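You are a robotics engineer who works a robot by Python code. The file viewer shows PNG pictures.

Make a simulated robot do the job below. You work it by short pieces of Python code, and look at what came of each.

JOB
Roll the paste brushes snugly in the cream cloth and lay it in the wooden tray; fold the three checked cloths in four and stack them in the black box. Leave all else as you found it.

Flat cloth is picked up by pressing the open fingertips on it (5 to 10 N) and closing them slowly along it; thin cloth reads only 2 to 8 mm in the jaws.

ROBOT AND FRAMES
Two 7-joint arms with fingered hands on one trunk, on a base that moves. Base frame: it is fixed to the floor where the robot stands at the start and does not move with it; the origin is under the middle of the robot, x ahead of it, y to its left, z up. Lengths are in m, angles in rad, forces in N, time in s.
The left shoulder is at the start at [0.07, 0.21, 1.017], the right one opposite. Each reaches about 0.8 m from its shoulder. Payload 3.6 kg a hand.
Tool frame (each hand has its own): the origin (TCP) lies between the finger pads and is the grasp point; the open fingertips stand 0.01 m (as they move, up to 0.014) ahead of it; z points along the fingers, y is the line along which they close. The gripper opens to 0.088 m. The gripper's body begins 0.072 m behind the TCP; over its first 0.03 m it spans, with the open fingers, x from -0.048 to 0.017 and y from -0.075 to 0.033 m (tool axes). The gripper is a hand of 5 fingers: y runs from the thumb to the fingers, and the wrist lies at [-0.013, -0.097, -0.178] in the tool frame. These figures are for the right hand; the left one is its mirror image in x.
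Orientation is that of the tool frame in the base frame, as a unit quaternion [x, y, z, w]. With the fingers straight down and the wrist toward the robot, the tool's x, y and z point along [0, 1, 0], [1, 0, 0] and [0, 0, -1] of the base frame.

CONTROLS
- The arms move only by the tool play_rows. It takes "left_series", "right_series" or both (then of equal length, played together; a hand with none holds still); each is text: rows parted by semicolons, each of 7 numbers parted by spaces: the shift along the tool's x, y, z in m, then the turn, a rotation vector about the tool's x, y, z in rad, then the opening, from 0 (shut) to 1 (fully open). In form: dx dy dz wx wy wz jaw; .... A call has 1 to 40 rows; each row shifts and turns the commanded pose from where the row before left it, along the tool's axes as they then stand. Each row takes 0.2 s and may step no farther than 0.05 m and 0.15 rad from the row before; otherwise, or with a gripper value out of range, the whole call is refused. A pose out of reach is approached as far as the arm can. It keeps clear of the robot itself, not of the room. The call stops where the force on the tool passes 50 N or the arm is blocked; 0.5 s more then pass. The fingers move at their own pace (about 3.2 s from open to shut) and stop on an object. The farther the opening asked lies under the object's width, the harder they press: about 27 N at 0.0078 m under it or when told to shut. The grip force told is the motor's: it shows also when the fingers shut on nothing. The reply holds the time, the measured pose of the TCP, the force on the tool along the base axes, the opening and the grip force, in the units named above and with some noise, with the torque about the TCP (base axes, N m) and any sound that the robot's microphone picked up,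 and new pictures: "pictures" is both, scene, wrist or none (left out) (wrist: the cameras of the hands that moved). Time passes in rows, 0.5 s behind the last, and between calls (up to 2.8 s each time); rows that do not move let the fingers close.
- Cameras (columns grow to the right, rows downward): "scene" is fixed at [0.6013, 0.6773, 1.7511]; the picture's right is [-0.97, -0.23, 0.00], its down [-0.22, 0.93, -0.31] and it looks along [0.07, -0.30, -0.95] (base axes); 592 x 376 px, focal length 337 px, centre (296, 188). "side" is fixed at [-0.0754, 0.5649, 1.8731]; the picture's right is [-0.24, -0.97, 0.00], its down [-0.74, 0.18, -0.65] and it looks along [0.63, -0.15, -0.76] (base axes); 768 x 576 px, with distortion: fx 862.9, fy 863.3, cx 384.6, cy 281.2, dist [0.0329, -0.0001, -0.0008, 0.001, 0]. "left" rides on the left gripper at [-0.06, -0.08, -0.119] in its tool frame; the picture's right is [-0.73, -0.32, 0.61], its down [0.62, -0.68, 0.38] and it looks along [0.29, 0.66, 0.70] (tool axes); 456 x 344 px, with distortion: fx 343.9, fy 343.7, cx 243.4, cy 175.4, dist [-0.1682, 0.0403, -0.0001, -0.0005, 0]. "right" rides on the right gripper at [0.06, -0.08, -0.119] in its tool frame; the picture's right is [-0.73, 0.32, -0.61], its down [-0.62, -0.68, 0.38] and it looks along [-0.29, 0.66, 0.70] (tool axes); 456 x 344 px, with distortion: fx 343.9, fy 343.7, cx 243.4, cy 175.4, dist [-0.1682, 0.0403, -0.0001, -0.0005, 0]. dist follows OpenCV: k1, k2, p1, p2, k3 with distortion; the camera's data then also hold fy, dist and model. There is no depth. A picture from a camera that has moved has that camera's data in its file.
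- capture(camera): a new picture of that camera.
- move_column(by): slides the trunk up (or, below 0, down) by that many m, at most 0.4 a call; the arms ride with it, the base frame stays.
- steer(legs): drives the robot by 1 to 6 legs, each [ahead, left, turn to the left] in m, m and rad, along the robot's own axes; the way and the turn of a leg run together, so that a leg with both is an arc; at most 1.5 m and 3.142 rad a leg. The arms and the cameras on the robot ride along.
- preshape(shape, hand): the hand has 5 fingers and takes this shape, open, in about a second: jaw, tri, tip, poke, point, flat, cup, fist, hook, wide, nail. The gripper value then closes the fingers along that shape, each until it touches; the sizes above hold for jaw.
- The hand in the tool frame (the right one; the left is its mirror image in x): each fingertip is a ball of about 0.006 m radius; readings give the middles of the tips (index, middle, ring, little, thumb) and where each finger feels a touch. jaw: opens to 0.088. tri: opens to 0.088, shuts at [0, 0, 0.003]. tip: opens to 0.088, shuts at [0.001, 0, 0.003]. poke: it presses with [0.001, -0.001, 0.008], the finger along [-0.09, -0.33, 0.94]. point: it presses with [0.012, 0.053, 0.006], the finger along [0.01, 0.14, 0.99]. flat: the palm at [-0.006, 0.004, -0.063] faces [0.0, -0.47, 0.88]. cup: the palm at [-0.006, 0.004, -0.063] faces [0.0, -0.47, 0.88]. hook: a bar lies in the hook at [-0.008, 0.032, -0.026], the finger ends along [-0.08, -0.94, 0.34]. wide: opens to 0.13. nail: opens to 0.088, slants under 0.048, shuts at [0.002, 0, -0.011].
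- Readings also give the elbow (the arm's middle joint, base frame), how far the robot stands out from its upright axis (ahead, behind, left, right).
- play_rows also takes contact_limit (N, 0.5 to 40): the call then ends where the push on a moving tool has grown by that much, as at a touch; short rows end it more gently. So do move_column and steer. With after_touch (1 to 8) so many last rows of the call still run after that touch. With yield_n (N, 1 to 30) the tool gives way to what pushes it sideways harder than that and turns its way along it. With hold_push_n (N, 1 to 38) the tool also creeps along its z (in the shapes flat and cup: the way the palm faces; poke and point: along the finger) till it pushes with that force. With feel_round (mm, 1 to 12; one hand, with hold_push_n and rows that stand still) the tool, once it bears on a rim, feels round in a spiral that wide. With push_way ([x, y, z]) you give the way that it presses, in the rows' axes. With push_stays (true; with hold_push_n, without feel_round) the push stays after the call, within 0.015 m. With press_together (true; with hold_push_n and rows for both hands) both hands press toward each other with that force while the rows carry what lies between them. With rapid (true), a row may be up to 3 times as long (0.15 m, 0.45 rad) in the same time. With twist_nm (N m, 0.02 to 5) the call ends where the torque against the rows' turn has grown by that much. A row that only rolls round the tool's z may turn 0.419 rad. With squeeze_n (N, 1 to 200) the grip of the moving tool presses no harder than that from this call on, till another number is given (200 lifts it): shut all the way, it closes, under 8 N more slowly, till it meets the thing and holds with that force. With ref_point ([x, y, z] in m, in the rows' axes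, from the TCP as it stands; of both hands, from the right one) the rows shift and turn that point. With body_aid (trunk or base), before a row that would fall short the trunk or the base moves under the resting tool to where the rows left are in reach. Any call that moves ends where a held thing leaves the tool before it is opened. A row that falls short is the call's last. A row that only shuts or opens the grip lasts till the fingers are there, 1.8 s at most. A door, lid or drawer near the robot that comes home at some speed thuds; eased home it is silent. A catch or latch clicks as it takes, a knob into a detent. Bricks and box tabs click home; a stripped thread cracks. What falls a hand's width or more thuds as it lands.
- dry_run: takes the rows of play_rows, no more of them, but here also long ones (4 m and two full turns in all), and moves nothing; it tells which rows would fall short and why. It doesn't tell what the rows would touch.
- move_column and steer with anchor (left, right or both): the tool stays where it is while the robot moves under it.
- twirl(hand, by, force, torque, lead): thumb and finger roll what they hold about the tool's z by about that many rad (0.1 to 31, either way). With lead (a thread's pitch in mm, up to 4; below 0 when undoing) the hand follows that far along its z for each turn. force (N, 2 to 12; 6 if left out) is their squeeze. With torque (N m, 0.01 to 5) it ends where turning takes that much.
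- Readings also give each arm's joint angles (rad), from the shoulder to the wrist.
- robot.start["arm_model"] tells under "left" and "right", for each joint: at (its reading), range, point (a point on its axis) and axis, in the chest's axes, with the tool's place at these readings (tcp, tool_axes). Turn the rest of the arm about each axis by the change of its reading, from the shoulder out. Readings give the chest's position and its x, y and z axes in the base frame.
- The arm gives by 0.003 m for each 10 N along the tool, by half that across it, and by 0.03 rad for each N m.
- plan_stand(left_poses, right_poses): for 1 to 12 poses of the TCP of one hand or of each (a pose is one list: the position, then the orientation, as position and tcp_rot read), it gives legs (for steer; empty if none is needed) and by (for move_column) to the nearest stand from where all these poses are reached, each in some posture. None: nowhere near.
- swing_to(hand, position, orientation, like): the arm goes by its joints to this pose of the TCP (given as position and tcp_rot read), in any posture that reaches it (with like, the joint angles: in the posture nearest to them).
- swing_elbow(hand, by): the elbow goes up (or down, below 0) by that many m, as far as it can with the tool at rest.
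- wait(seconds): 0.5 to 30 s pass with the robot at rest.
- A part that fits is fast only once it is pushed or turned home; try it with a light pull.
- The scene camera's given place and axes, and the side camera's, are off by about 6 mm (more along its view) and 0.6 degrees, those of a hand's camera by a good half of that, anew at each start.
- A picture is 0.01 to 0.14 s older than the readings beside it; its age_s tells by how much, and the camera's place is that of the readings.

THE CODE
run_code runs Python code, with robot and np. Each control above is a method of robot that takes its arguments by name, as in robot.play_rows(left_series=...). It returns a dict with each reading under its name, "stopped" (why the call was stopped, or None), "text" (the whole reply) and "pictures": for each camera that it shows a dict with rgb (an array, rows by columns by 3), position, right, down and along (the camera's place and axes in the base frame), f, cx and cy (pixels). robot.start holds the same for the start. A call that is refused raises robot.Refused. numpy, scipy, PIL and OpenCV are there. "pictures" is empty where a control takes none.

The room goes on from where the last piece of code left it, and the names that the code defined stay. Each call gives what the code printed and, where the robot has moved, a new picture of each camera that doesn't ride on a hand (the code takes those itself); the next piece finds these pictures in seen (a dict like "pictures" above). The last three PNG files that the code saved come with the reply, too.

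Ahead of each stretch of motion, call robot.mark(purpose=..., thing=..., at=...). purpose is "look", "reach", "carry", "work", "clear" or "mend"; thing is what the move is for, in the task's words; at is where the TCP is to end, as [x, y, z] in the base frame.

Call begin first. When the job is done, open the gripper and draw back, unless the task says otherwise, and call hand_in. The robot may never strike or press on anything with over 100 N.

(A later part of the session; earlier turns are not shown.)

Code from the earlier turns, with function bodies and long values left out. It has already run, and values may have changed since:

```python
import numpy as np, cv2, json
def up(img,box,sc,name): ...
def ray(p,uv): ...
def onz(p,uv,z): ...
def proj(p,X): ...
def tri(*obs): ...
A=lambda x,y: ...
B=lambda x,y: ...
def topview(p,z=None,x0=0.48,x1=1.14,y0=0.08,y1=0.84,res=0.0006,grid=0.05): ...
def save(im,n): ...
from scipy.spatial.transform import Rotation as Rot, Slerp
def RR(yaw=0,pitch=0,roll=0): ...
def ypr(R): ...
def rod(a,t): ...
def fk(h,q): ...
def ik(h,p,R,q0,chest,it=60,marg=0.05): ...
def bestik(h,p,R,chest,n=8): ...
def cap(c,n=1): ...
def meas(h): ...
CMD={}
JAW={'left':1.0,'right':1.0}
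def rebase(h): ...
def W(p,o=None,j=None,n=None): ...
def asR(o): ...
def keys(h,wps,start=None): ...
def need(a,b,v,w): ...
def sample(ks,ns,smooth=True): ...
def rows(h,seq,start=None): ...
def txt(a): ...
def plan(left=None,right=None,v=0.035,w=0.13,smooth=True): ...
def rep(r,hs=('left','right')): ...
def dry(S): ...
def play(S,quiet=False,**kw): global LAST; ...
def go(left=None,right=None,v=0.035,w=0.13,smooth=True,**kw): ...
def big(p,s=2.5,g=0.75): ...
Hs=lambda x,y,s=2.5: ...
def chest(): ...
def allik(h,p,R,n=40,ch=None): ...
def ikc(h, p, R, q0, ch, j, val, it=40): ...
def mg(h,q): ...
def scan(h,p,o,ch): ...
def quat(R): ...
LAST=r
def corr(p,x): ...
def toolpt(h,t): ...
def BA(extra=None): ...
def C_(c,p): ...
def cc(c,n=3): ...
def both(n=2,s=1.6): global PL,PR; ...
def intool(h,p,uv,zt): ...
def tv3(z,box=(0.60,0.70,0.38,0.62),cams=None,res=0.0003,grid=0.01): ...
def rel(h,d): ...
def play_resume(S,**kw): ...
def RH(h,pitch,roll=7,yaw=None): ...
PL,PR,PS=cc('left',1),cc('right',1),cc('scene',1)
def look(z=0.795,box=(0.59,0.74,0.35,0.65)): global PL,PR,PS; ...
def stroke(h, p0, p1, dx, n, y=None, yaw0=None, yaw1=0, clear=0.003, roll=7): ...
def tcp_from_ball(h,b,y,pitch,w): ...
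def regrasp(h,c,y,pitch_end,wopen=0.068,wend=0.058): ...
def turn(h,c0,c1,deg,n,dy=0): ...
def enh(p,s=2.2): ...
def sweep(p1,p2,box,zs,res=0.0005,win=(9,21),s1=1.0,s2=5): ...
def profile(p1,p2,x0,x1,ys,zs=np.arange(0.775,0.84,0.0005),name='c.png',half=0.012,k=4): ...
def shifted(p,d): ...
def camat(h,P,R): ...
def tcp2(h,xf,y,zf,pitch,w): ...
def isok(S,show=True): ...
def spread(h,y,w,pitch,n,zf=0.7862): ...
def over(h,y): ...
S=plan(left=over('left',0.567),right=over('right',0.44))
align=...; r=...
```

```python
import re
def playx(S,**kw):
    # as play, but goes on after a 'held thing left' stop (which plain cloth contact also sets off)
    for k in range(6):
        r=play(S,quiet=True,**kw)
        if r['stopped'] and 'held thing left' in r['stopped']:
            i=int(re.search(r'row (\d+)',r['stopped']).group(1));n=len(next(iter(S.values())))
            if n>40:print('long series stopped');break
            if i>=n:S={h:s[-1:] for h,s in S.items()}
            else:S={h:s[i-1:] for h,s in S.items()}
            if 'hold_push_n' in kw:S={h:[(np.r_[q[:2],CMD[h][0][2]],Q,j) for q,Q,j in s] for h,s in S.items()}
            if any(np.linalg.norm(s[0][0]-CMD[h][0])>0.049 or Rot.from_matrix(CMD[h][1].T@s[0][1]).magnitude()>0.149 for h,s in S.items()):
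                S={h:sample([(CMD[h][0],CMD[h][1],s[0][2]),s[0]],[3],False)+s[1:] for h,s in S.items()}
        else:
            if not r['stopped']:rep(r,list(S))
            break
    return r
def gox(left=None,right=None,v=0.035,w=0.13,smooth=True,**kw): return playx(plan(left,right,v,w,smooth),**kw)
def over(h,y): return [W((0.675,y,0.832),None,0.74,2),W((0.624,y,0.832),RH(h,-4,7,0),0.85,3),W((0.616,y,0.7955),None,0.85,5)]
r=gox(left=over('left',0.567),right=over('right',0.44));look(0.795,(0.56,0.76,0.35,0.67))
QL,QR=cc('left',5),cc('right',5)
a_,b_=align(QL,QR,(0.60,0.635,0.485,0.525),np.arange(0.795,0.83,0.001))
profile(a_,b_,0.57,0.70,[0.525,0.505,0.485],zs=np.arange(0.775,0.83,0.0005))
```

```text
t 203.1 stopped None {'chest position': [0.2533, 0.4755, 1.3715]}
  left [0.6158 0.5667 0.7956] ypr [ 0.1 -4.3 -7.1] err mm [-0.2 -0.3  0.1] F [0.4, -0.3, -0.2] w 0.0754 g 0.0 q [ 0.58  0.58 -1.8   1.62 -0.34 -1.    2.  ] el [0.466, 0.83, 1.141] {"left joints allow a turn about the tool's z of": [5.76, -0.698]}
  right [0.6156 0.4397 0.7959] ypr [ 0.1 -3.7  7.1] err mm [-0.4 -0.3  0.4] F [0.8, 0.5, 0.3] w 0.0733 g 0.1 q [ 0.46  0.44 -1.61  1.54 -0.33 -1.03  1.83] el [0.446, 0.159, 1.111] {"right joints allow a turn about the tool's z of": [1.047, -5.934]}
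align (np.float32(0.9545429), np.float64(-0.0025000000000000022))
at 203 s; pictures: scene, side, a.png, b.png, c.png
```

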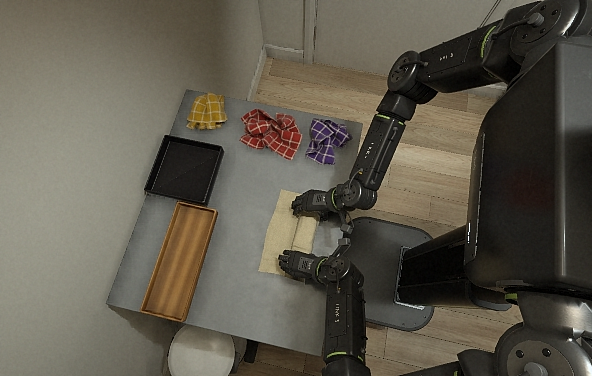

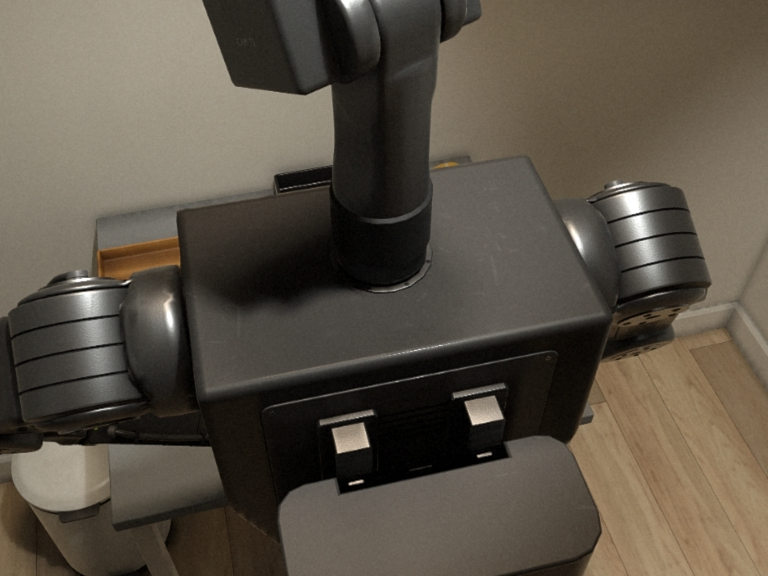

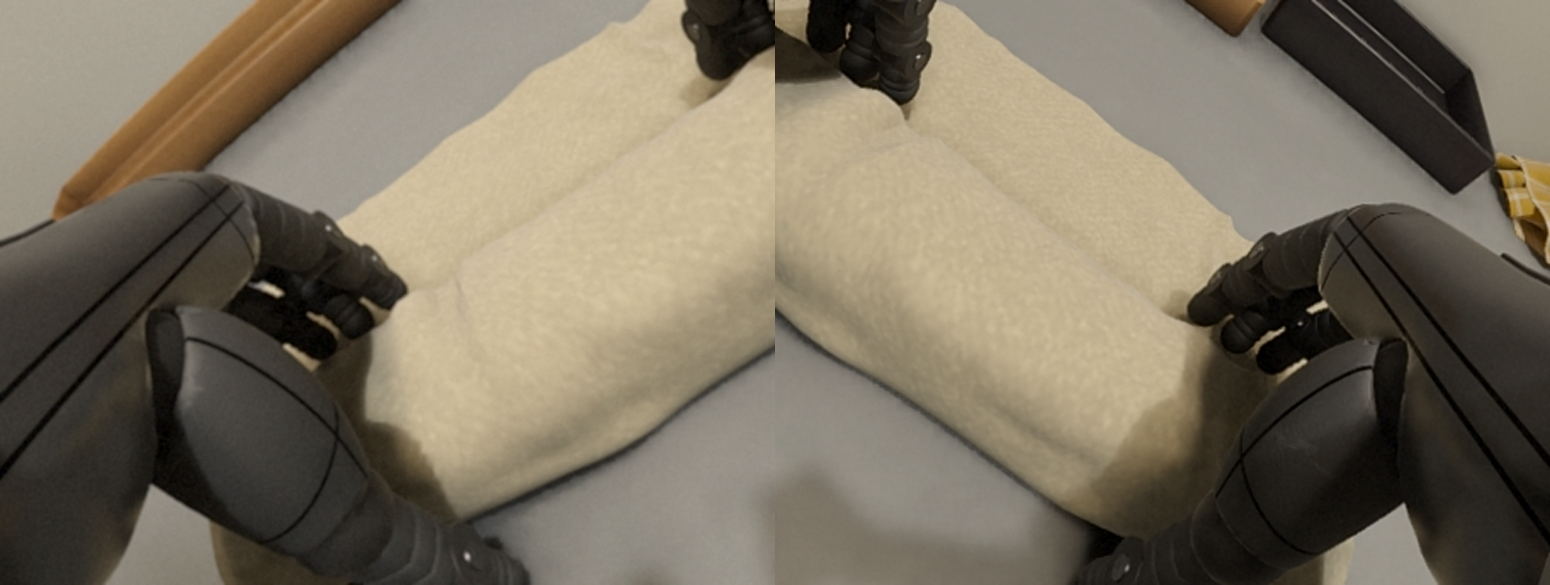

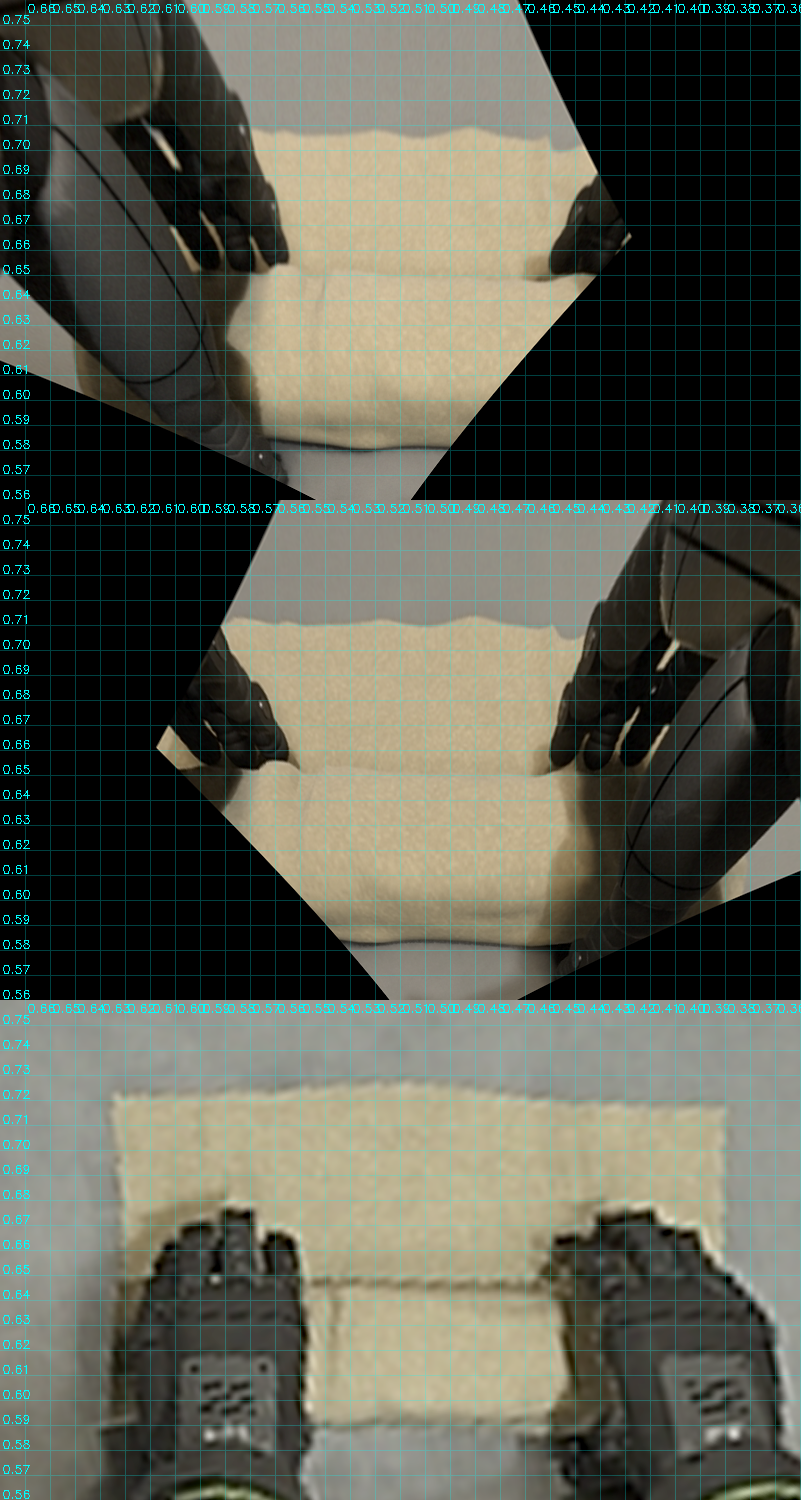

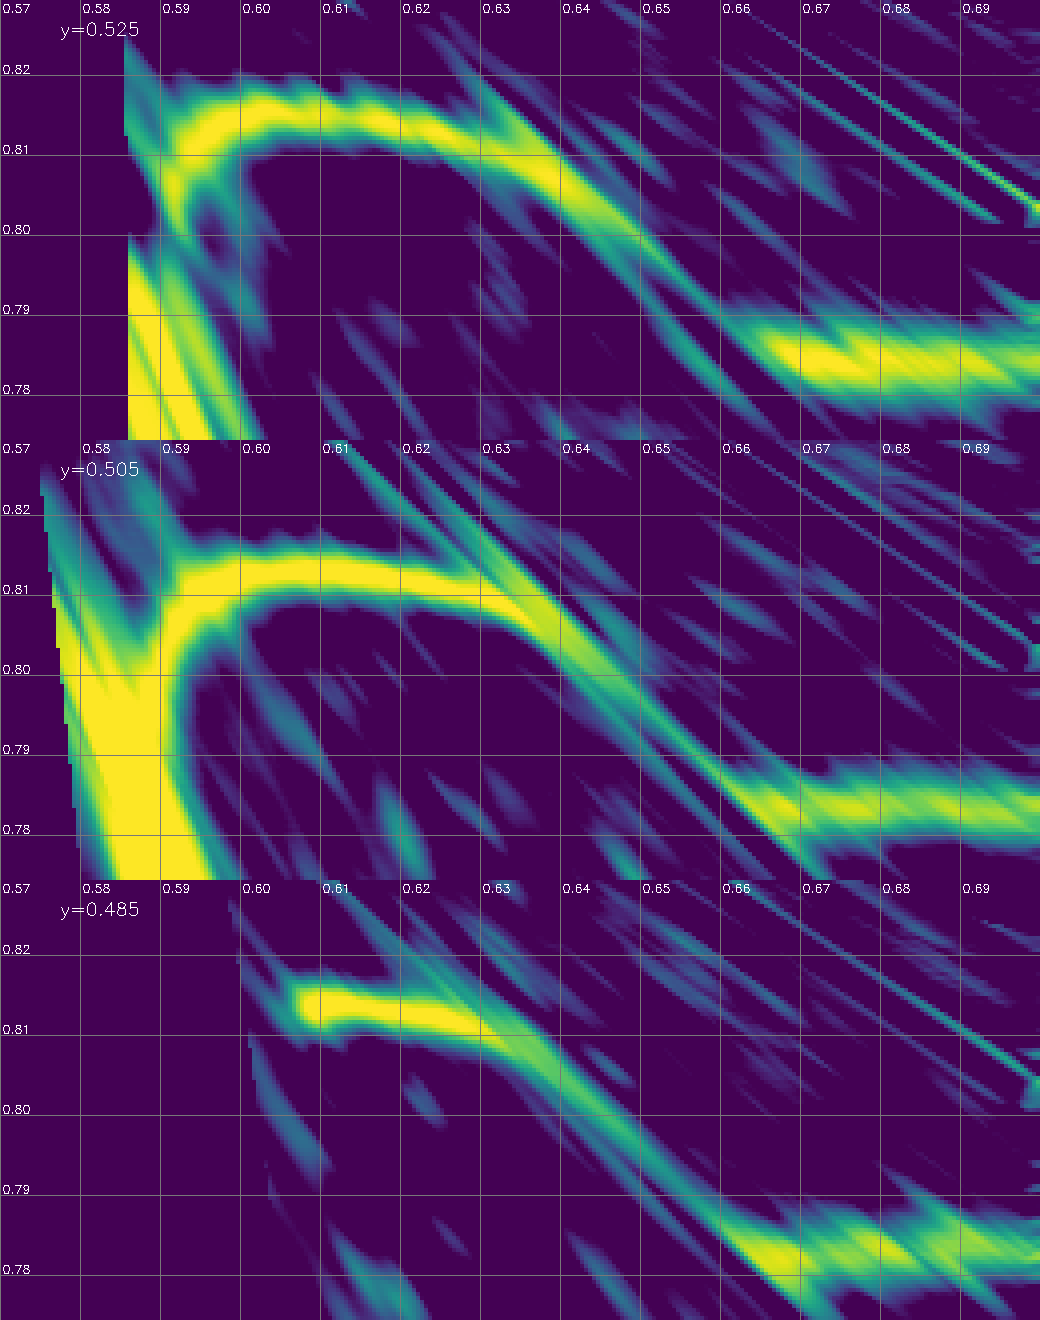

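```python
robot.mark(purpose='work',thing='cream cloth with the paste brushes',at=[0.616,0.44,0.794])
r=gox(left=[W((0.616,0.567,0.7945),RH('left',-2,7,0),0.62,4),W(None,None,0.2,7),W(None,None,0.2,3)],right=[W((0.616,0.44,0.7945),RH('right',-2,7,0),0.62,4),W(None,None,0.2,7),W(None,None,0.2,3)],squeeze_n=14,smooth=False)
print(r['left_fingertips'],r['right_fingertips']);look(0.80,(0.56,0.76,0.35,0.67))
def prof(x0,x1,box=None,ys=(0.525,0.505,0.485)):
    QL,QR=cc('left',4),cc('right',4)
    a_,b_=align(QL,QR,box or (x0+0.035,x0+0.065,0.485,0.525),np.arange(0.795,0.835,0.001))
    profile(a_,b_,x0,x1,ys,zs=np.arange(0.775,0.84,0.0005),k=3)
prof(0.57,0.70)
```

```text
t 206.8 stopped None {'chest position': [0.2533, 0.4756, 1.3715]}
  left [0.6156 0.5666 0.7949] ypr [ 0.  -2.  -7.1] err mm [-0.4 -0.4  0.4] F [0.0, -0.7, 0.8] w 0.0403 g 13.8 q [ 0.6   0.59 -1.79  1.62 -0.27 -0.98  1.97] el [0.47, 0.83, 1.144] {'left_mean force': [0.02, -0.28, 0.61], 'left_touch': [[-0.0055, 0.0223, 0.0037], None, None, None, [0.0008, -0.0229, 0.0023]], "left joints allow a turn about the tool's z of": [5.76, -0.698]}
  right [0.6159 0.4401 0.7954] ypr [ 0.2 -1.9  7.2] err mm [-0.1  0.1  0.9] F [0.6, 0.6, 0.8] w 0.0403 g 14.2 q [ 0.47  0.44 -1.61  1.55 -0.28 -1.02  1.8 ] el [0.449, 0.159, 1.113] {'right_mean force': [0.64, 0.31, 0.75], 'right_touch': [None, None, None, None, [-0.0008, -0.0242, 0.0015]], "right joints allow a turn about the tool's z of": [1.047, -5.934]}
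[[-0.0049, 0.0256, 0.0028], [0.0093, 0.0278, 0.0034], [0.023, 0.0288, 0.0006], [0.0361, 0.0232, -0.0102], [0.0014, -0.0276, 0.003]] [[0.0047, 0.027, 0.003], [-0.0095, 0.0275, 0.0032], [-0.0231, 0.0257, 0.0003], [-0.0358, 0.0236, -0.0095], [0.0003, -0.0286, 0.0029]]
align (np.float32(0.89964396), np.float64(-0.0025000000000000022))
at 212 s; pictures: scene, side, a.png, b.png, c.png
```

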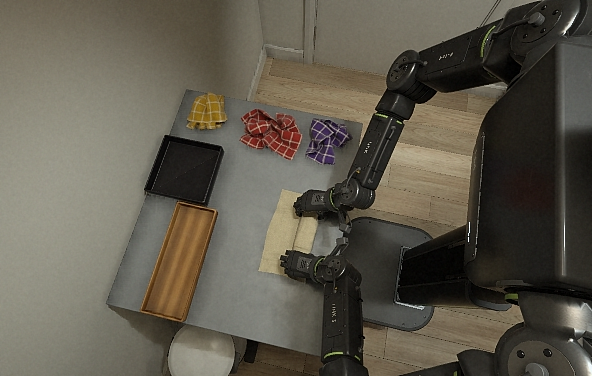

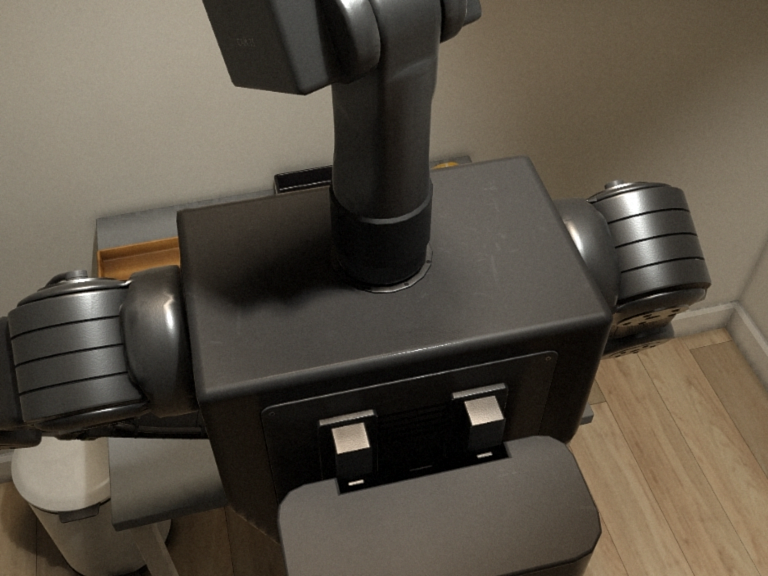

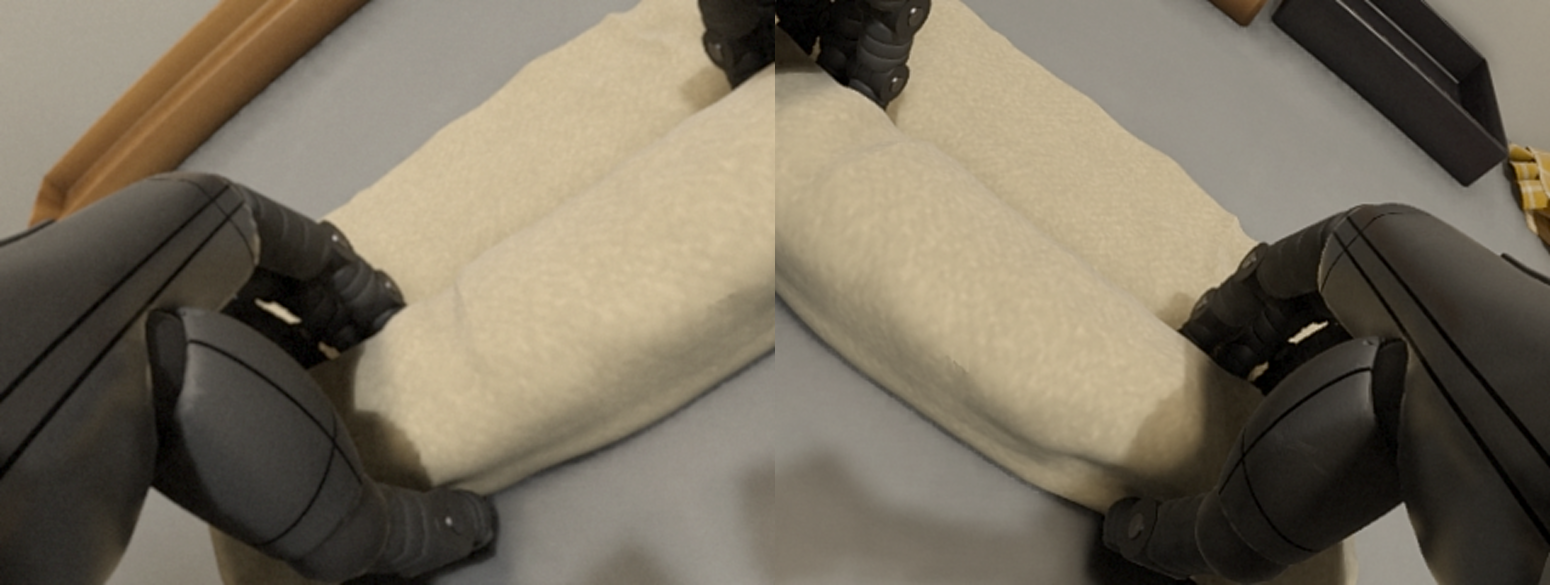

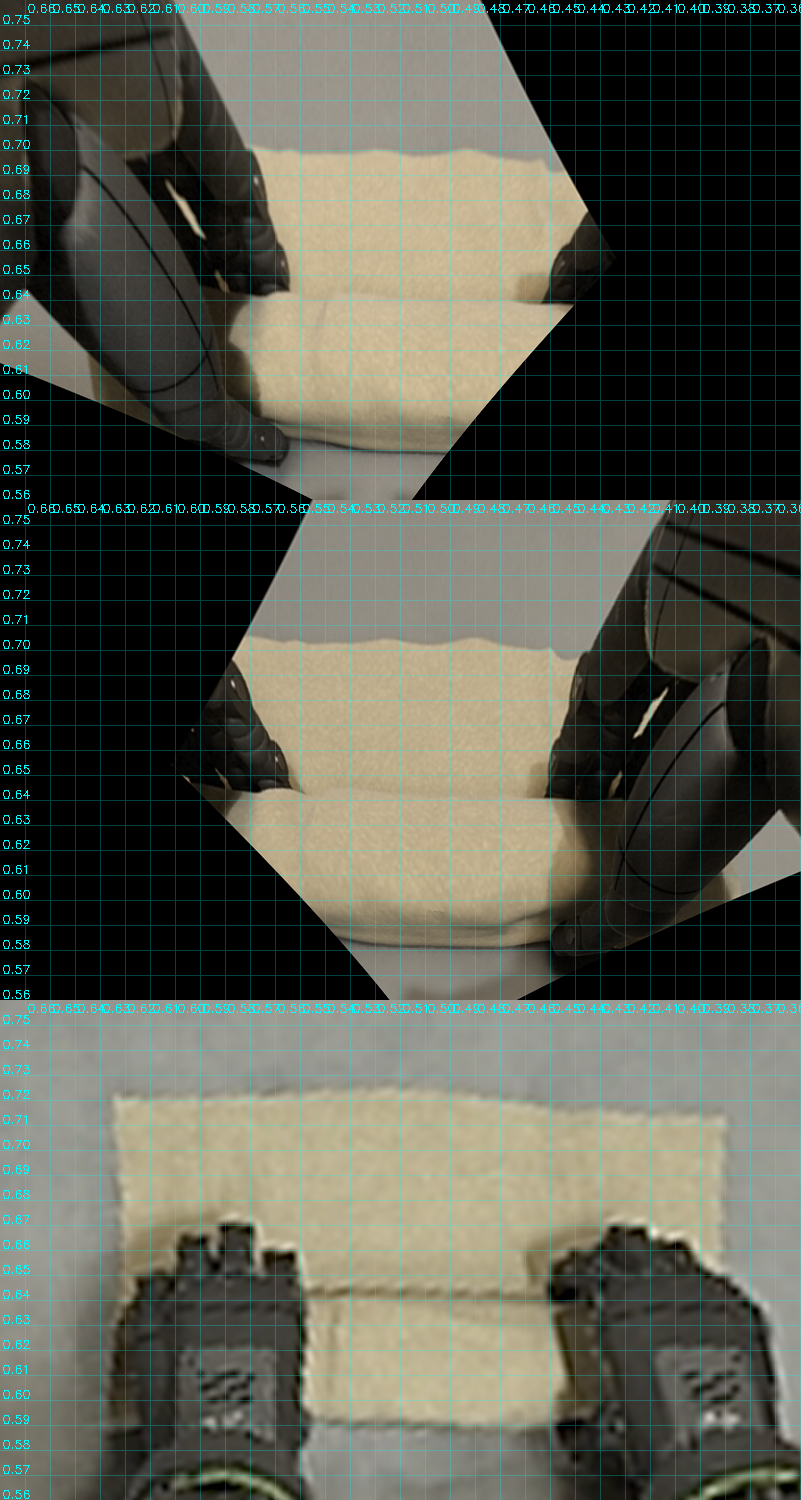

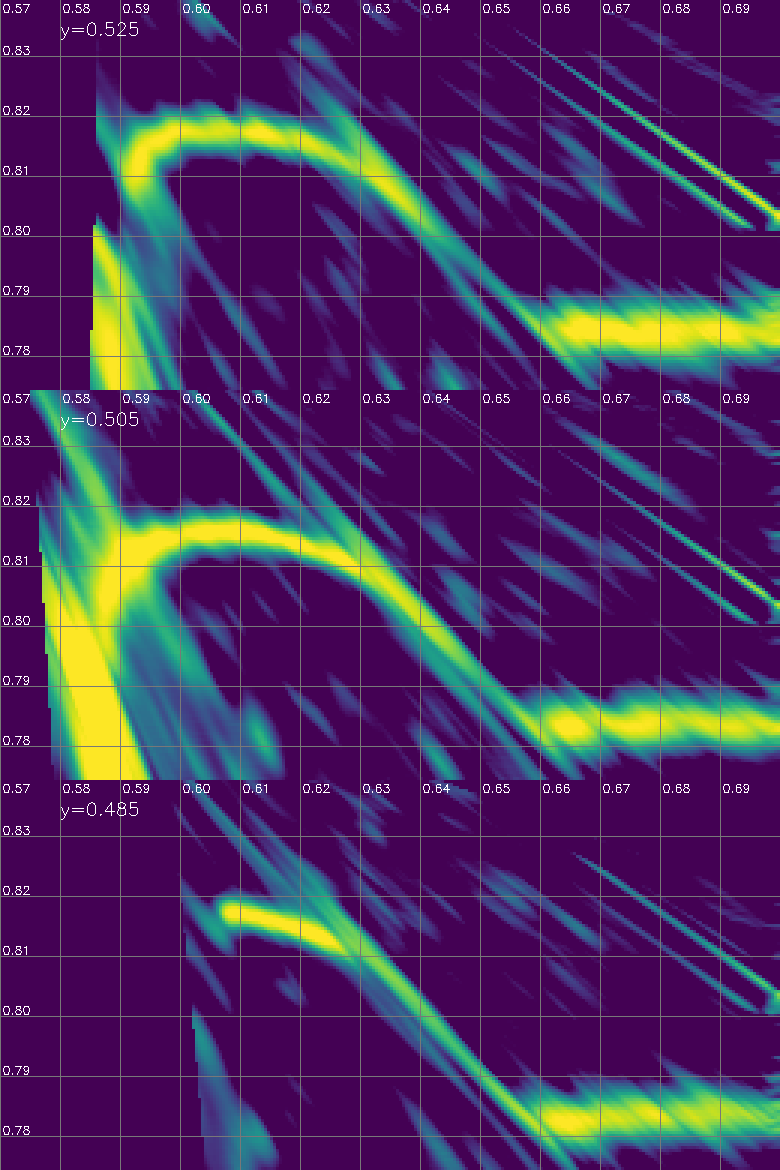

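```python
def about_thumb(h,pitch,n,dz=0,dx=0,j=None):
    P,R=CMD[h];t=np.array(LAST[h+'_fingertips'])[4];t=np.array([0,t[1],0.003]);b=P+R@t;p0=ypr(R)[1];out=[]
    for s in np.linspace(0,1,n+1)[1:]:
        Q=RH(h,p0+(pitch-p0)*s,7,0);p=b+np.array([dx,0,dz])*s-Q@t;p[1]=P[1];out.append(W(p,Q,j,1))
    return out
robot.mark(purpose='work',thing='cream cloth with the paste brushes',at=[0.613,0.44,0.804])
r=gox(right=about_thumb('right',-24,8,dz=0.0005)+[W(None,None,None,2)],squeeze_n=10)
print(r['right_fingertips'],r['left_width'],r['left_ft_force']);look(0.80,(0.56,0.76,0.35,0.67))
```

```text
t 215.0 stopped None {'chest position': [0.2529, 0.4757, 1.3716]}
  right [0.6122 0.44   0.806 ] ypr [  0.3 -23.9   6.7] err mm [-0.2  0.   0.6] F [0.0, -1.1, 0.9] w 0.0191 g 7.9 q [ 0.35  0.41 -1.66  1.46 -0.85 -1.16  2.08] el [0.417, 0.168, 1.095] {'right_mean force': [0.17, -0.99, 0.62], 'right_touch': [None, None, None, None, [-0.0033, -0.0131, 0.0068]], "right joints allow a turn about the tool's z of": [0.873, -4.363]}
[[0.0051, 0.0147, 0.0028], [-0.0095, 0.0172, 0.0032], [-0.0234, 0.0178, 0.0004], [-0.0343, 0.012, -0.011], [0.0001, -0.013, 0.0022]] 0.0382 [0.1, 0.2, 0.6]
at 216 s; pictures: scene, side, a.png, b.png
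```

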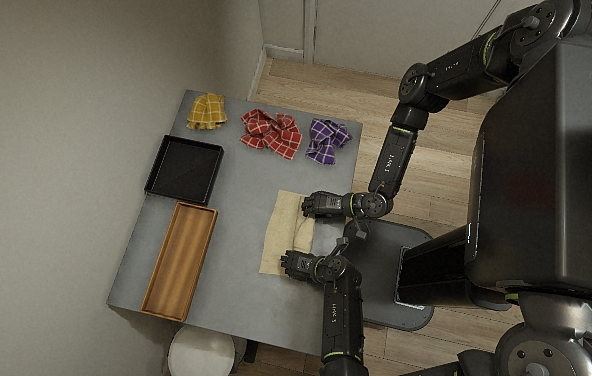

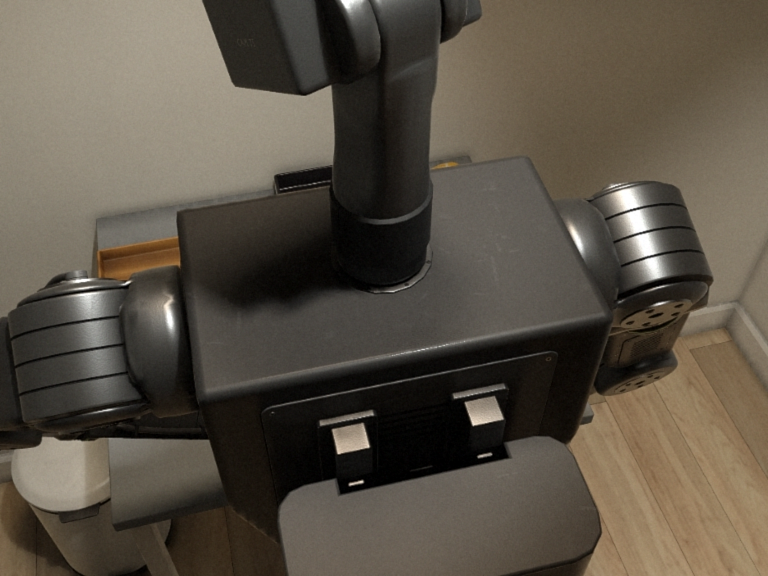

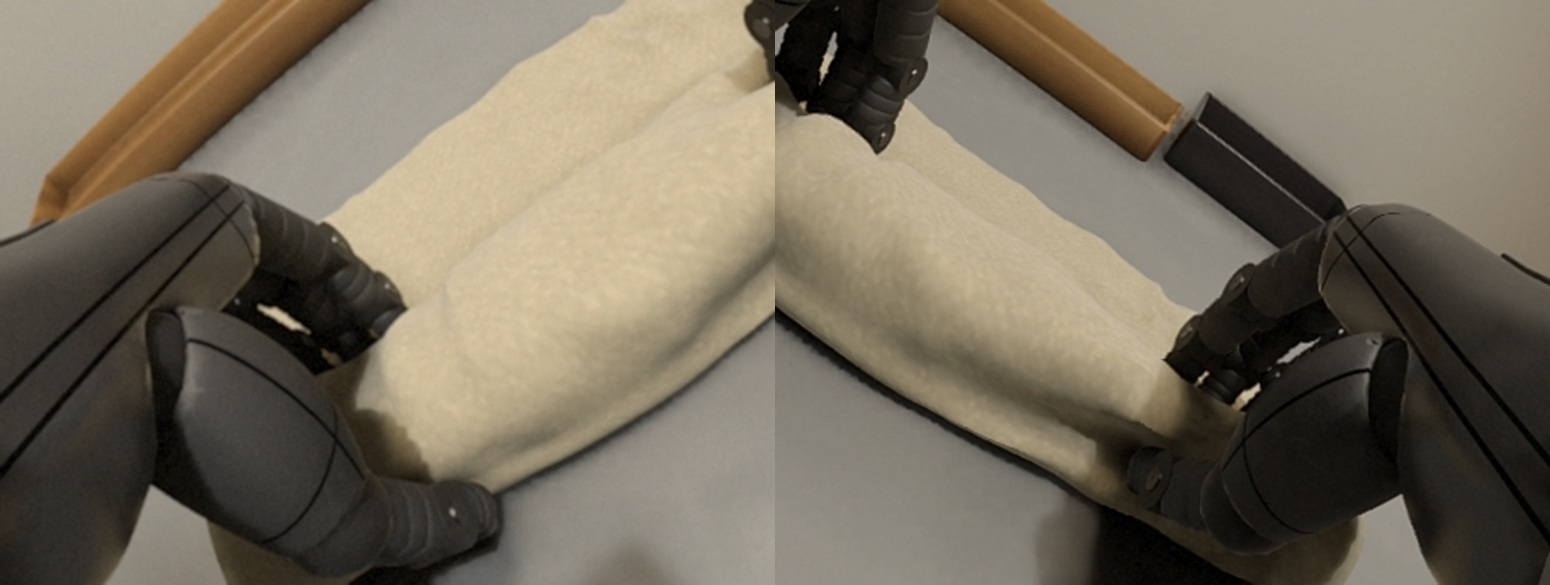

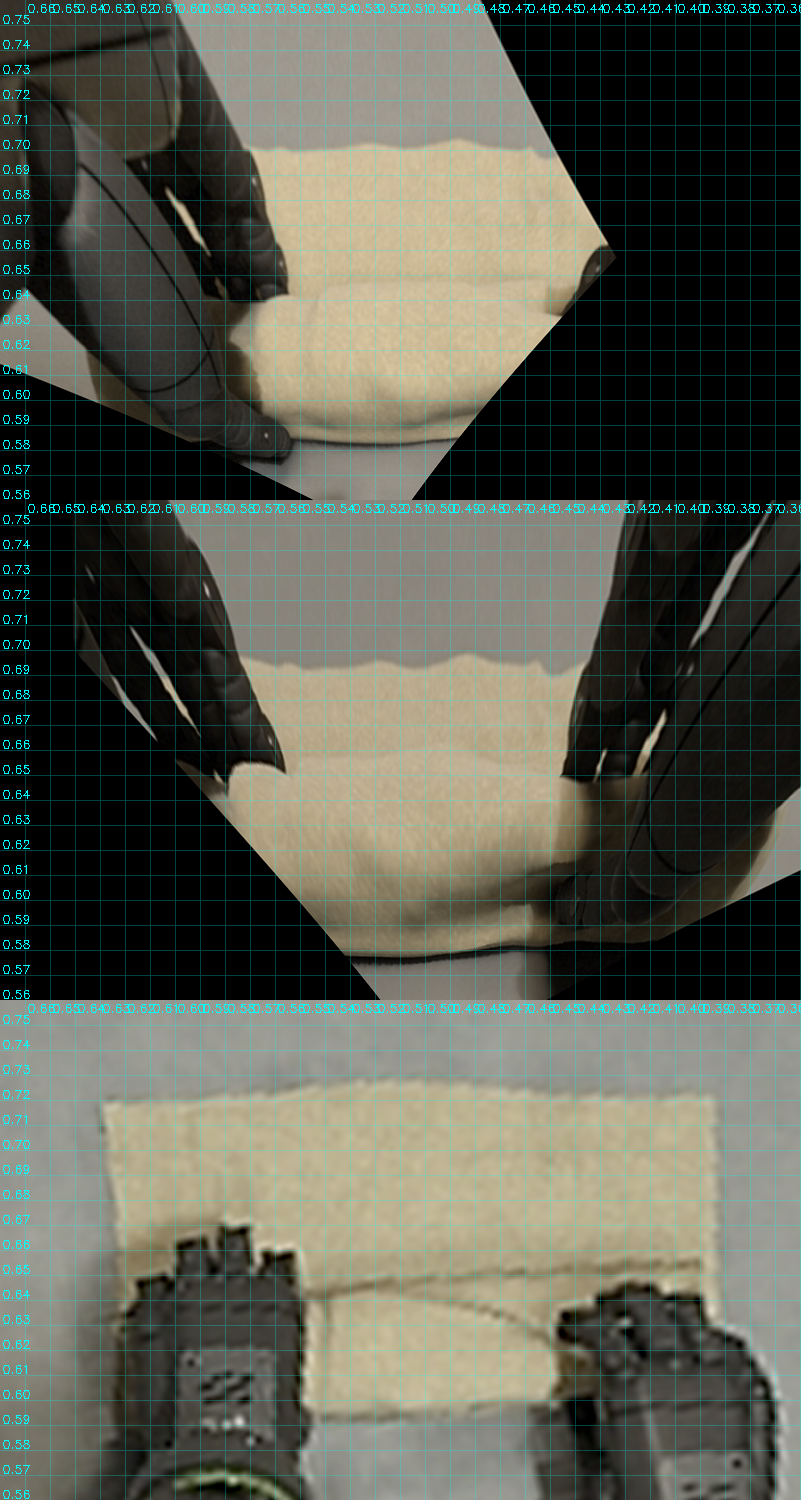

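```python
QL,QR=cc('left',5),cc('right',5)
a_,b_=align(QL,QR,(0.67,0.70,0.485,0.525),np.arange(0.778,0.79,0.001))
profile(a_,b_,0.57,0.70,(0.525,0.50,0.48),zs=np.arange(0.775,0.84,0.0005),k=3,half=0.008)
save(np.hstack([big(QL,1.7),big(QR,1.7)]),'a.png')
```

```text
align (np.float32(0.44866994), np.float64(-0.0020000000000000026))
at 216 s; pictures: c.png, a.png
```

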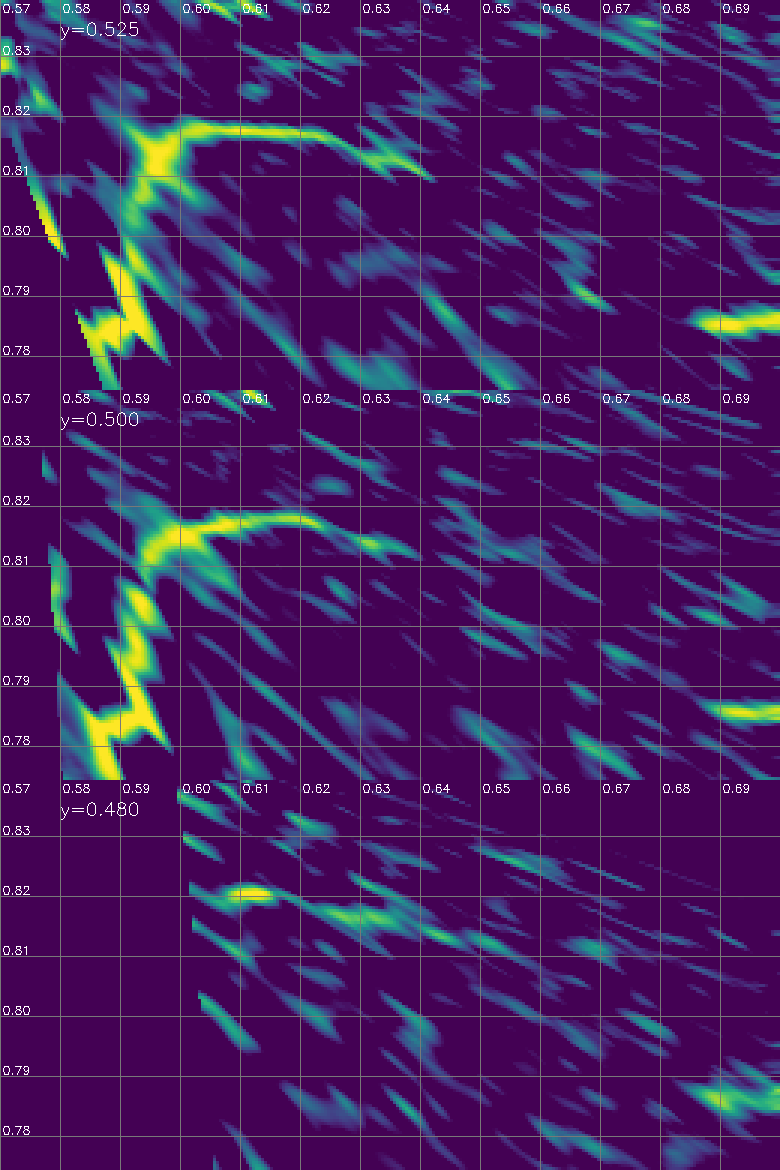

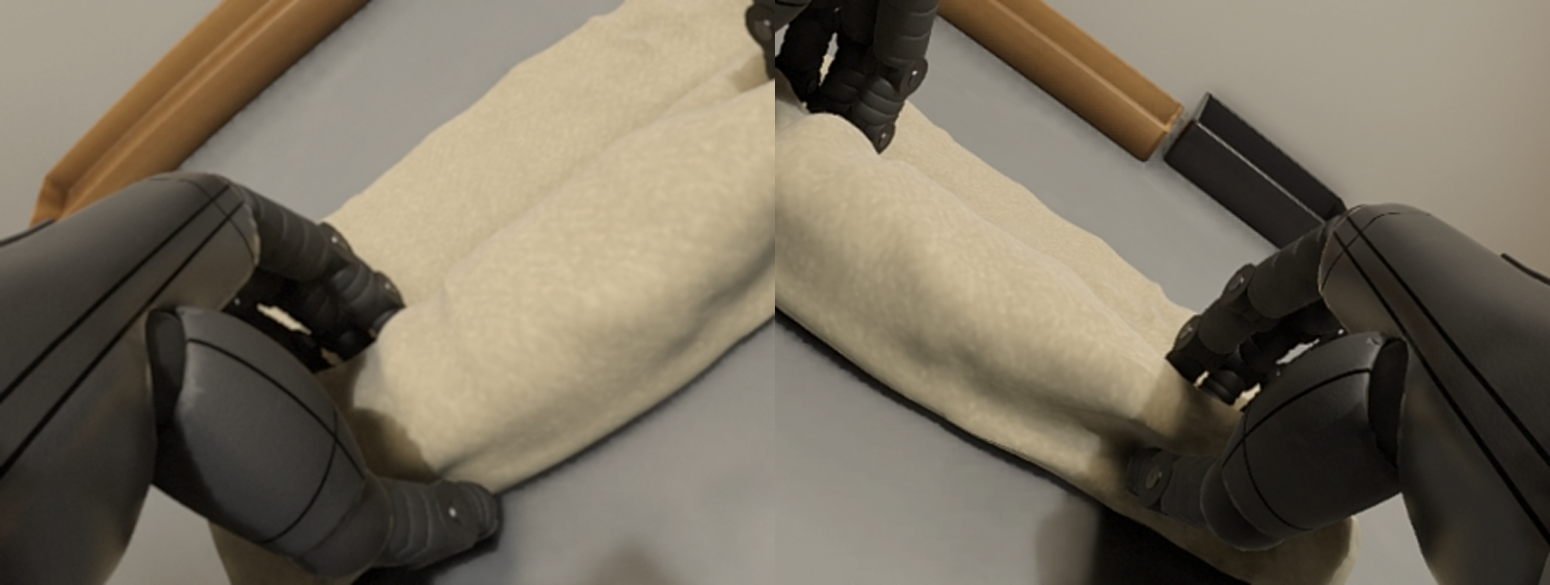

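```python
robot.mark(purpose='work',thing='cream cloth with the paste brushes',at=[0.675,0.44,0.795])
JAW['left']=0.45;JAW['right']=0.24
pl,Ql=tcp2('left',0.703,0.560,0.7895,4.5,0.036);pr,Qr=tcp2('right',0.705,0.447,0.7895,5,0.028)
pl[1]=0.566;pr[1]=0.442
S=plan(left=[W(None,None,0.6,3),W((0.620,0.567,0.832),None,0.6,3),W(pl+[0,0,0.035],Ql,0.42,4),W(pl,None,0.41,4)],
       right=[W(None,None,0.42,3),W((0.616,0.44,0.838),RH('right',-14,7,0),0.45,3),W(pr+[0,0,0.035],Qr,0.33,4),W(pr,None,0.32,4)])
r=playx(S);look(0.795,(0.56,0.76,0.35,0.67))
```

```text
t 221.1 stopped None {'chest position': [0.254, 0.4756, 1.372]}
  left [0.6789 0.5656 0.7959] ypr [-0.   4.4 -7.1] err mm [ 0.  -0.4  0.4] F [-0.2, -0.3, 0.1] w 0.037 g 0.0 q [ 0.74  0.52 -1.78  1.45  0.06 -0.82  1.79] el [0.507, 0.812, 1.161] {"left joints allow a turn about the tool's z of": [2.094, -0.698]}
  right [0.6843 0.4423 0.7957] ypr [-0.  5.  7.] err mm [-0.6  0.3  0.4] F [0.6, 1.1, 0.1] w 0.0279 g 0.1 q [ 0.61  0.36 -1.56  1.35  0.07 -0.88  1.59] el [0.49, 0.182, 1.129] {"right joints allow a turn about the tool's z of": [0.873, -1.92]}
at 221 s; pictures: scene, side, a.png, b.png
```

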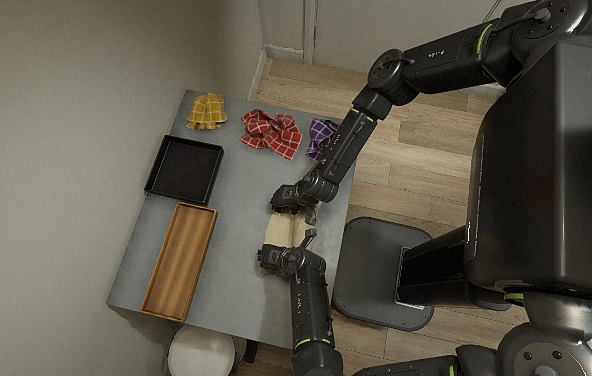

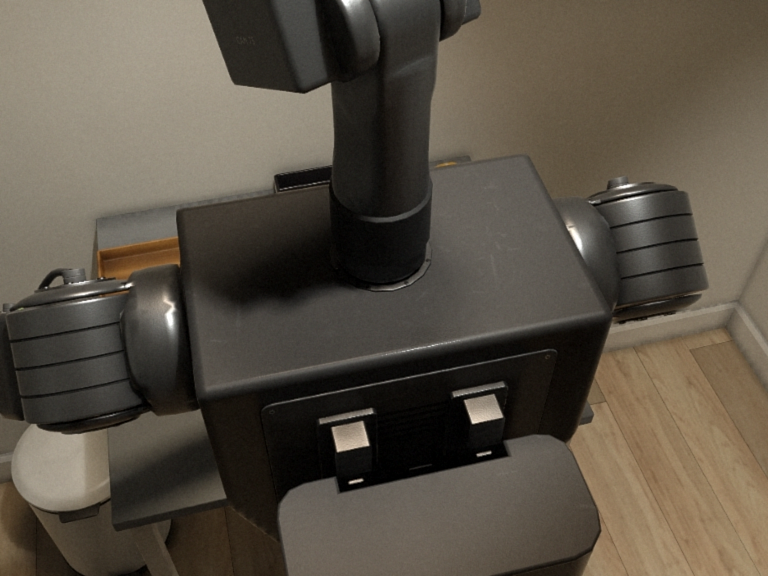

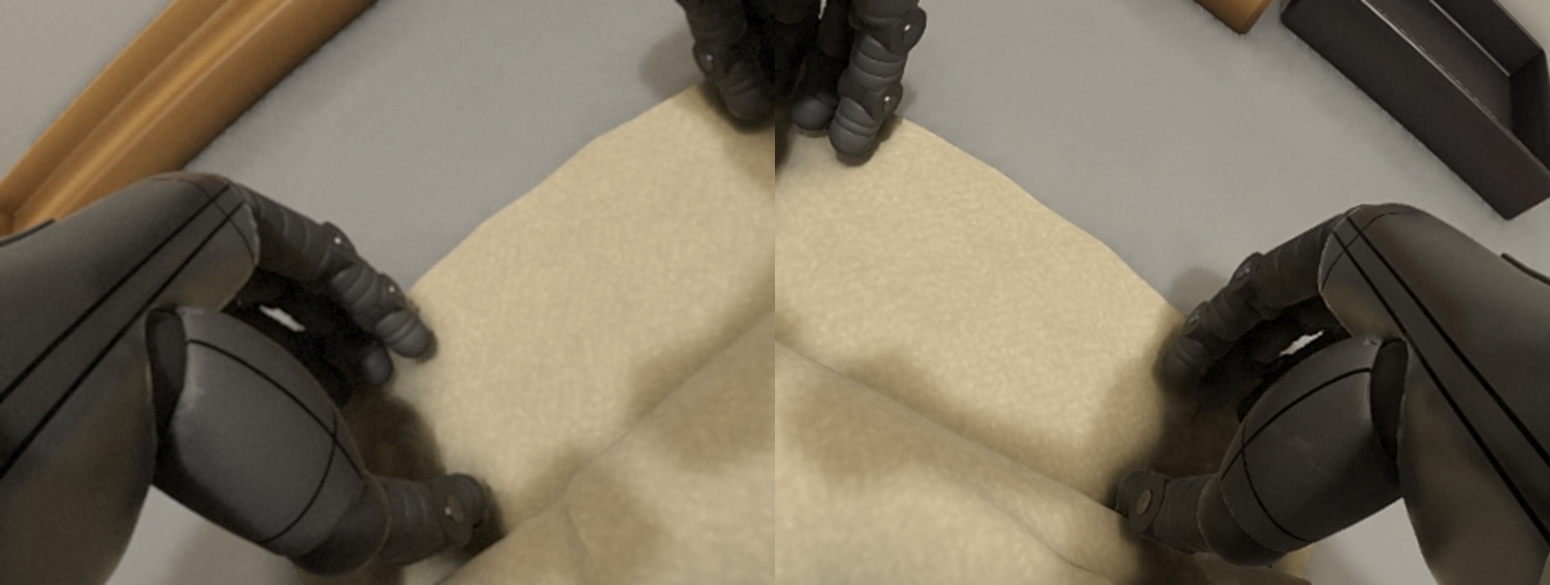

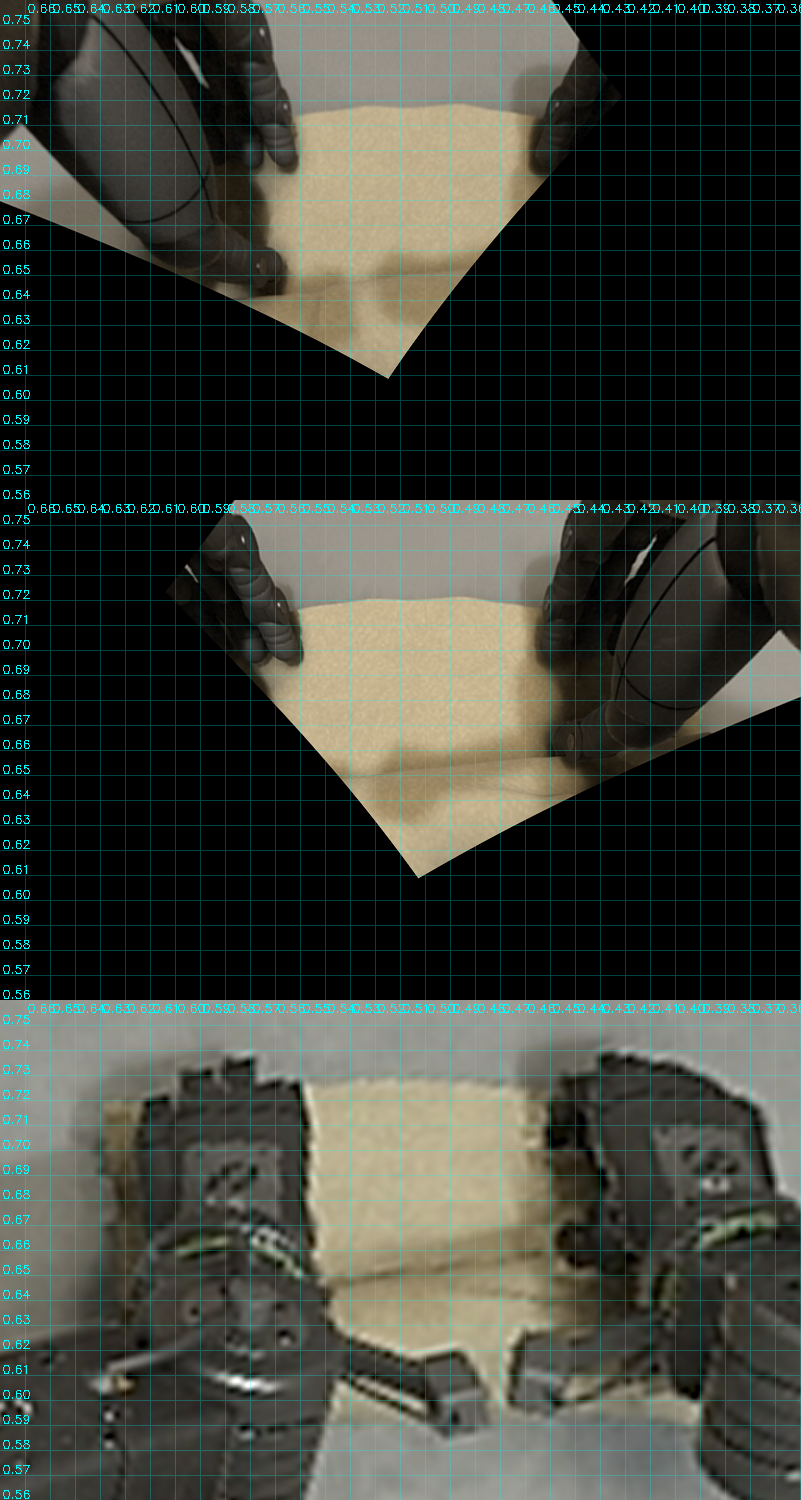

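```python
import inspect
look()
save(big(PS,2.2),'c.png')
```

```text
at 221 s; pictures: a.png, b.png, c.png
```

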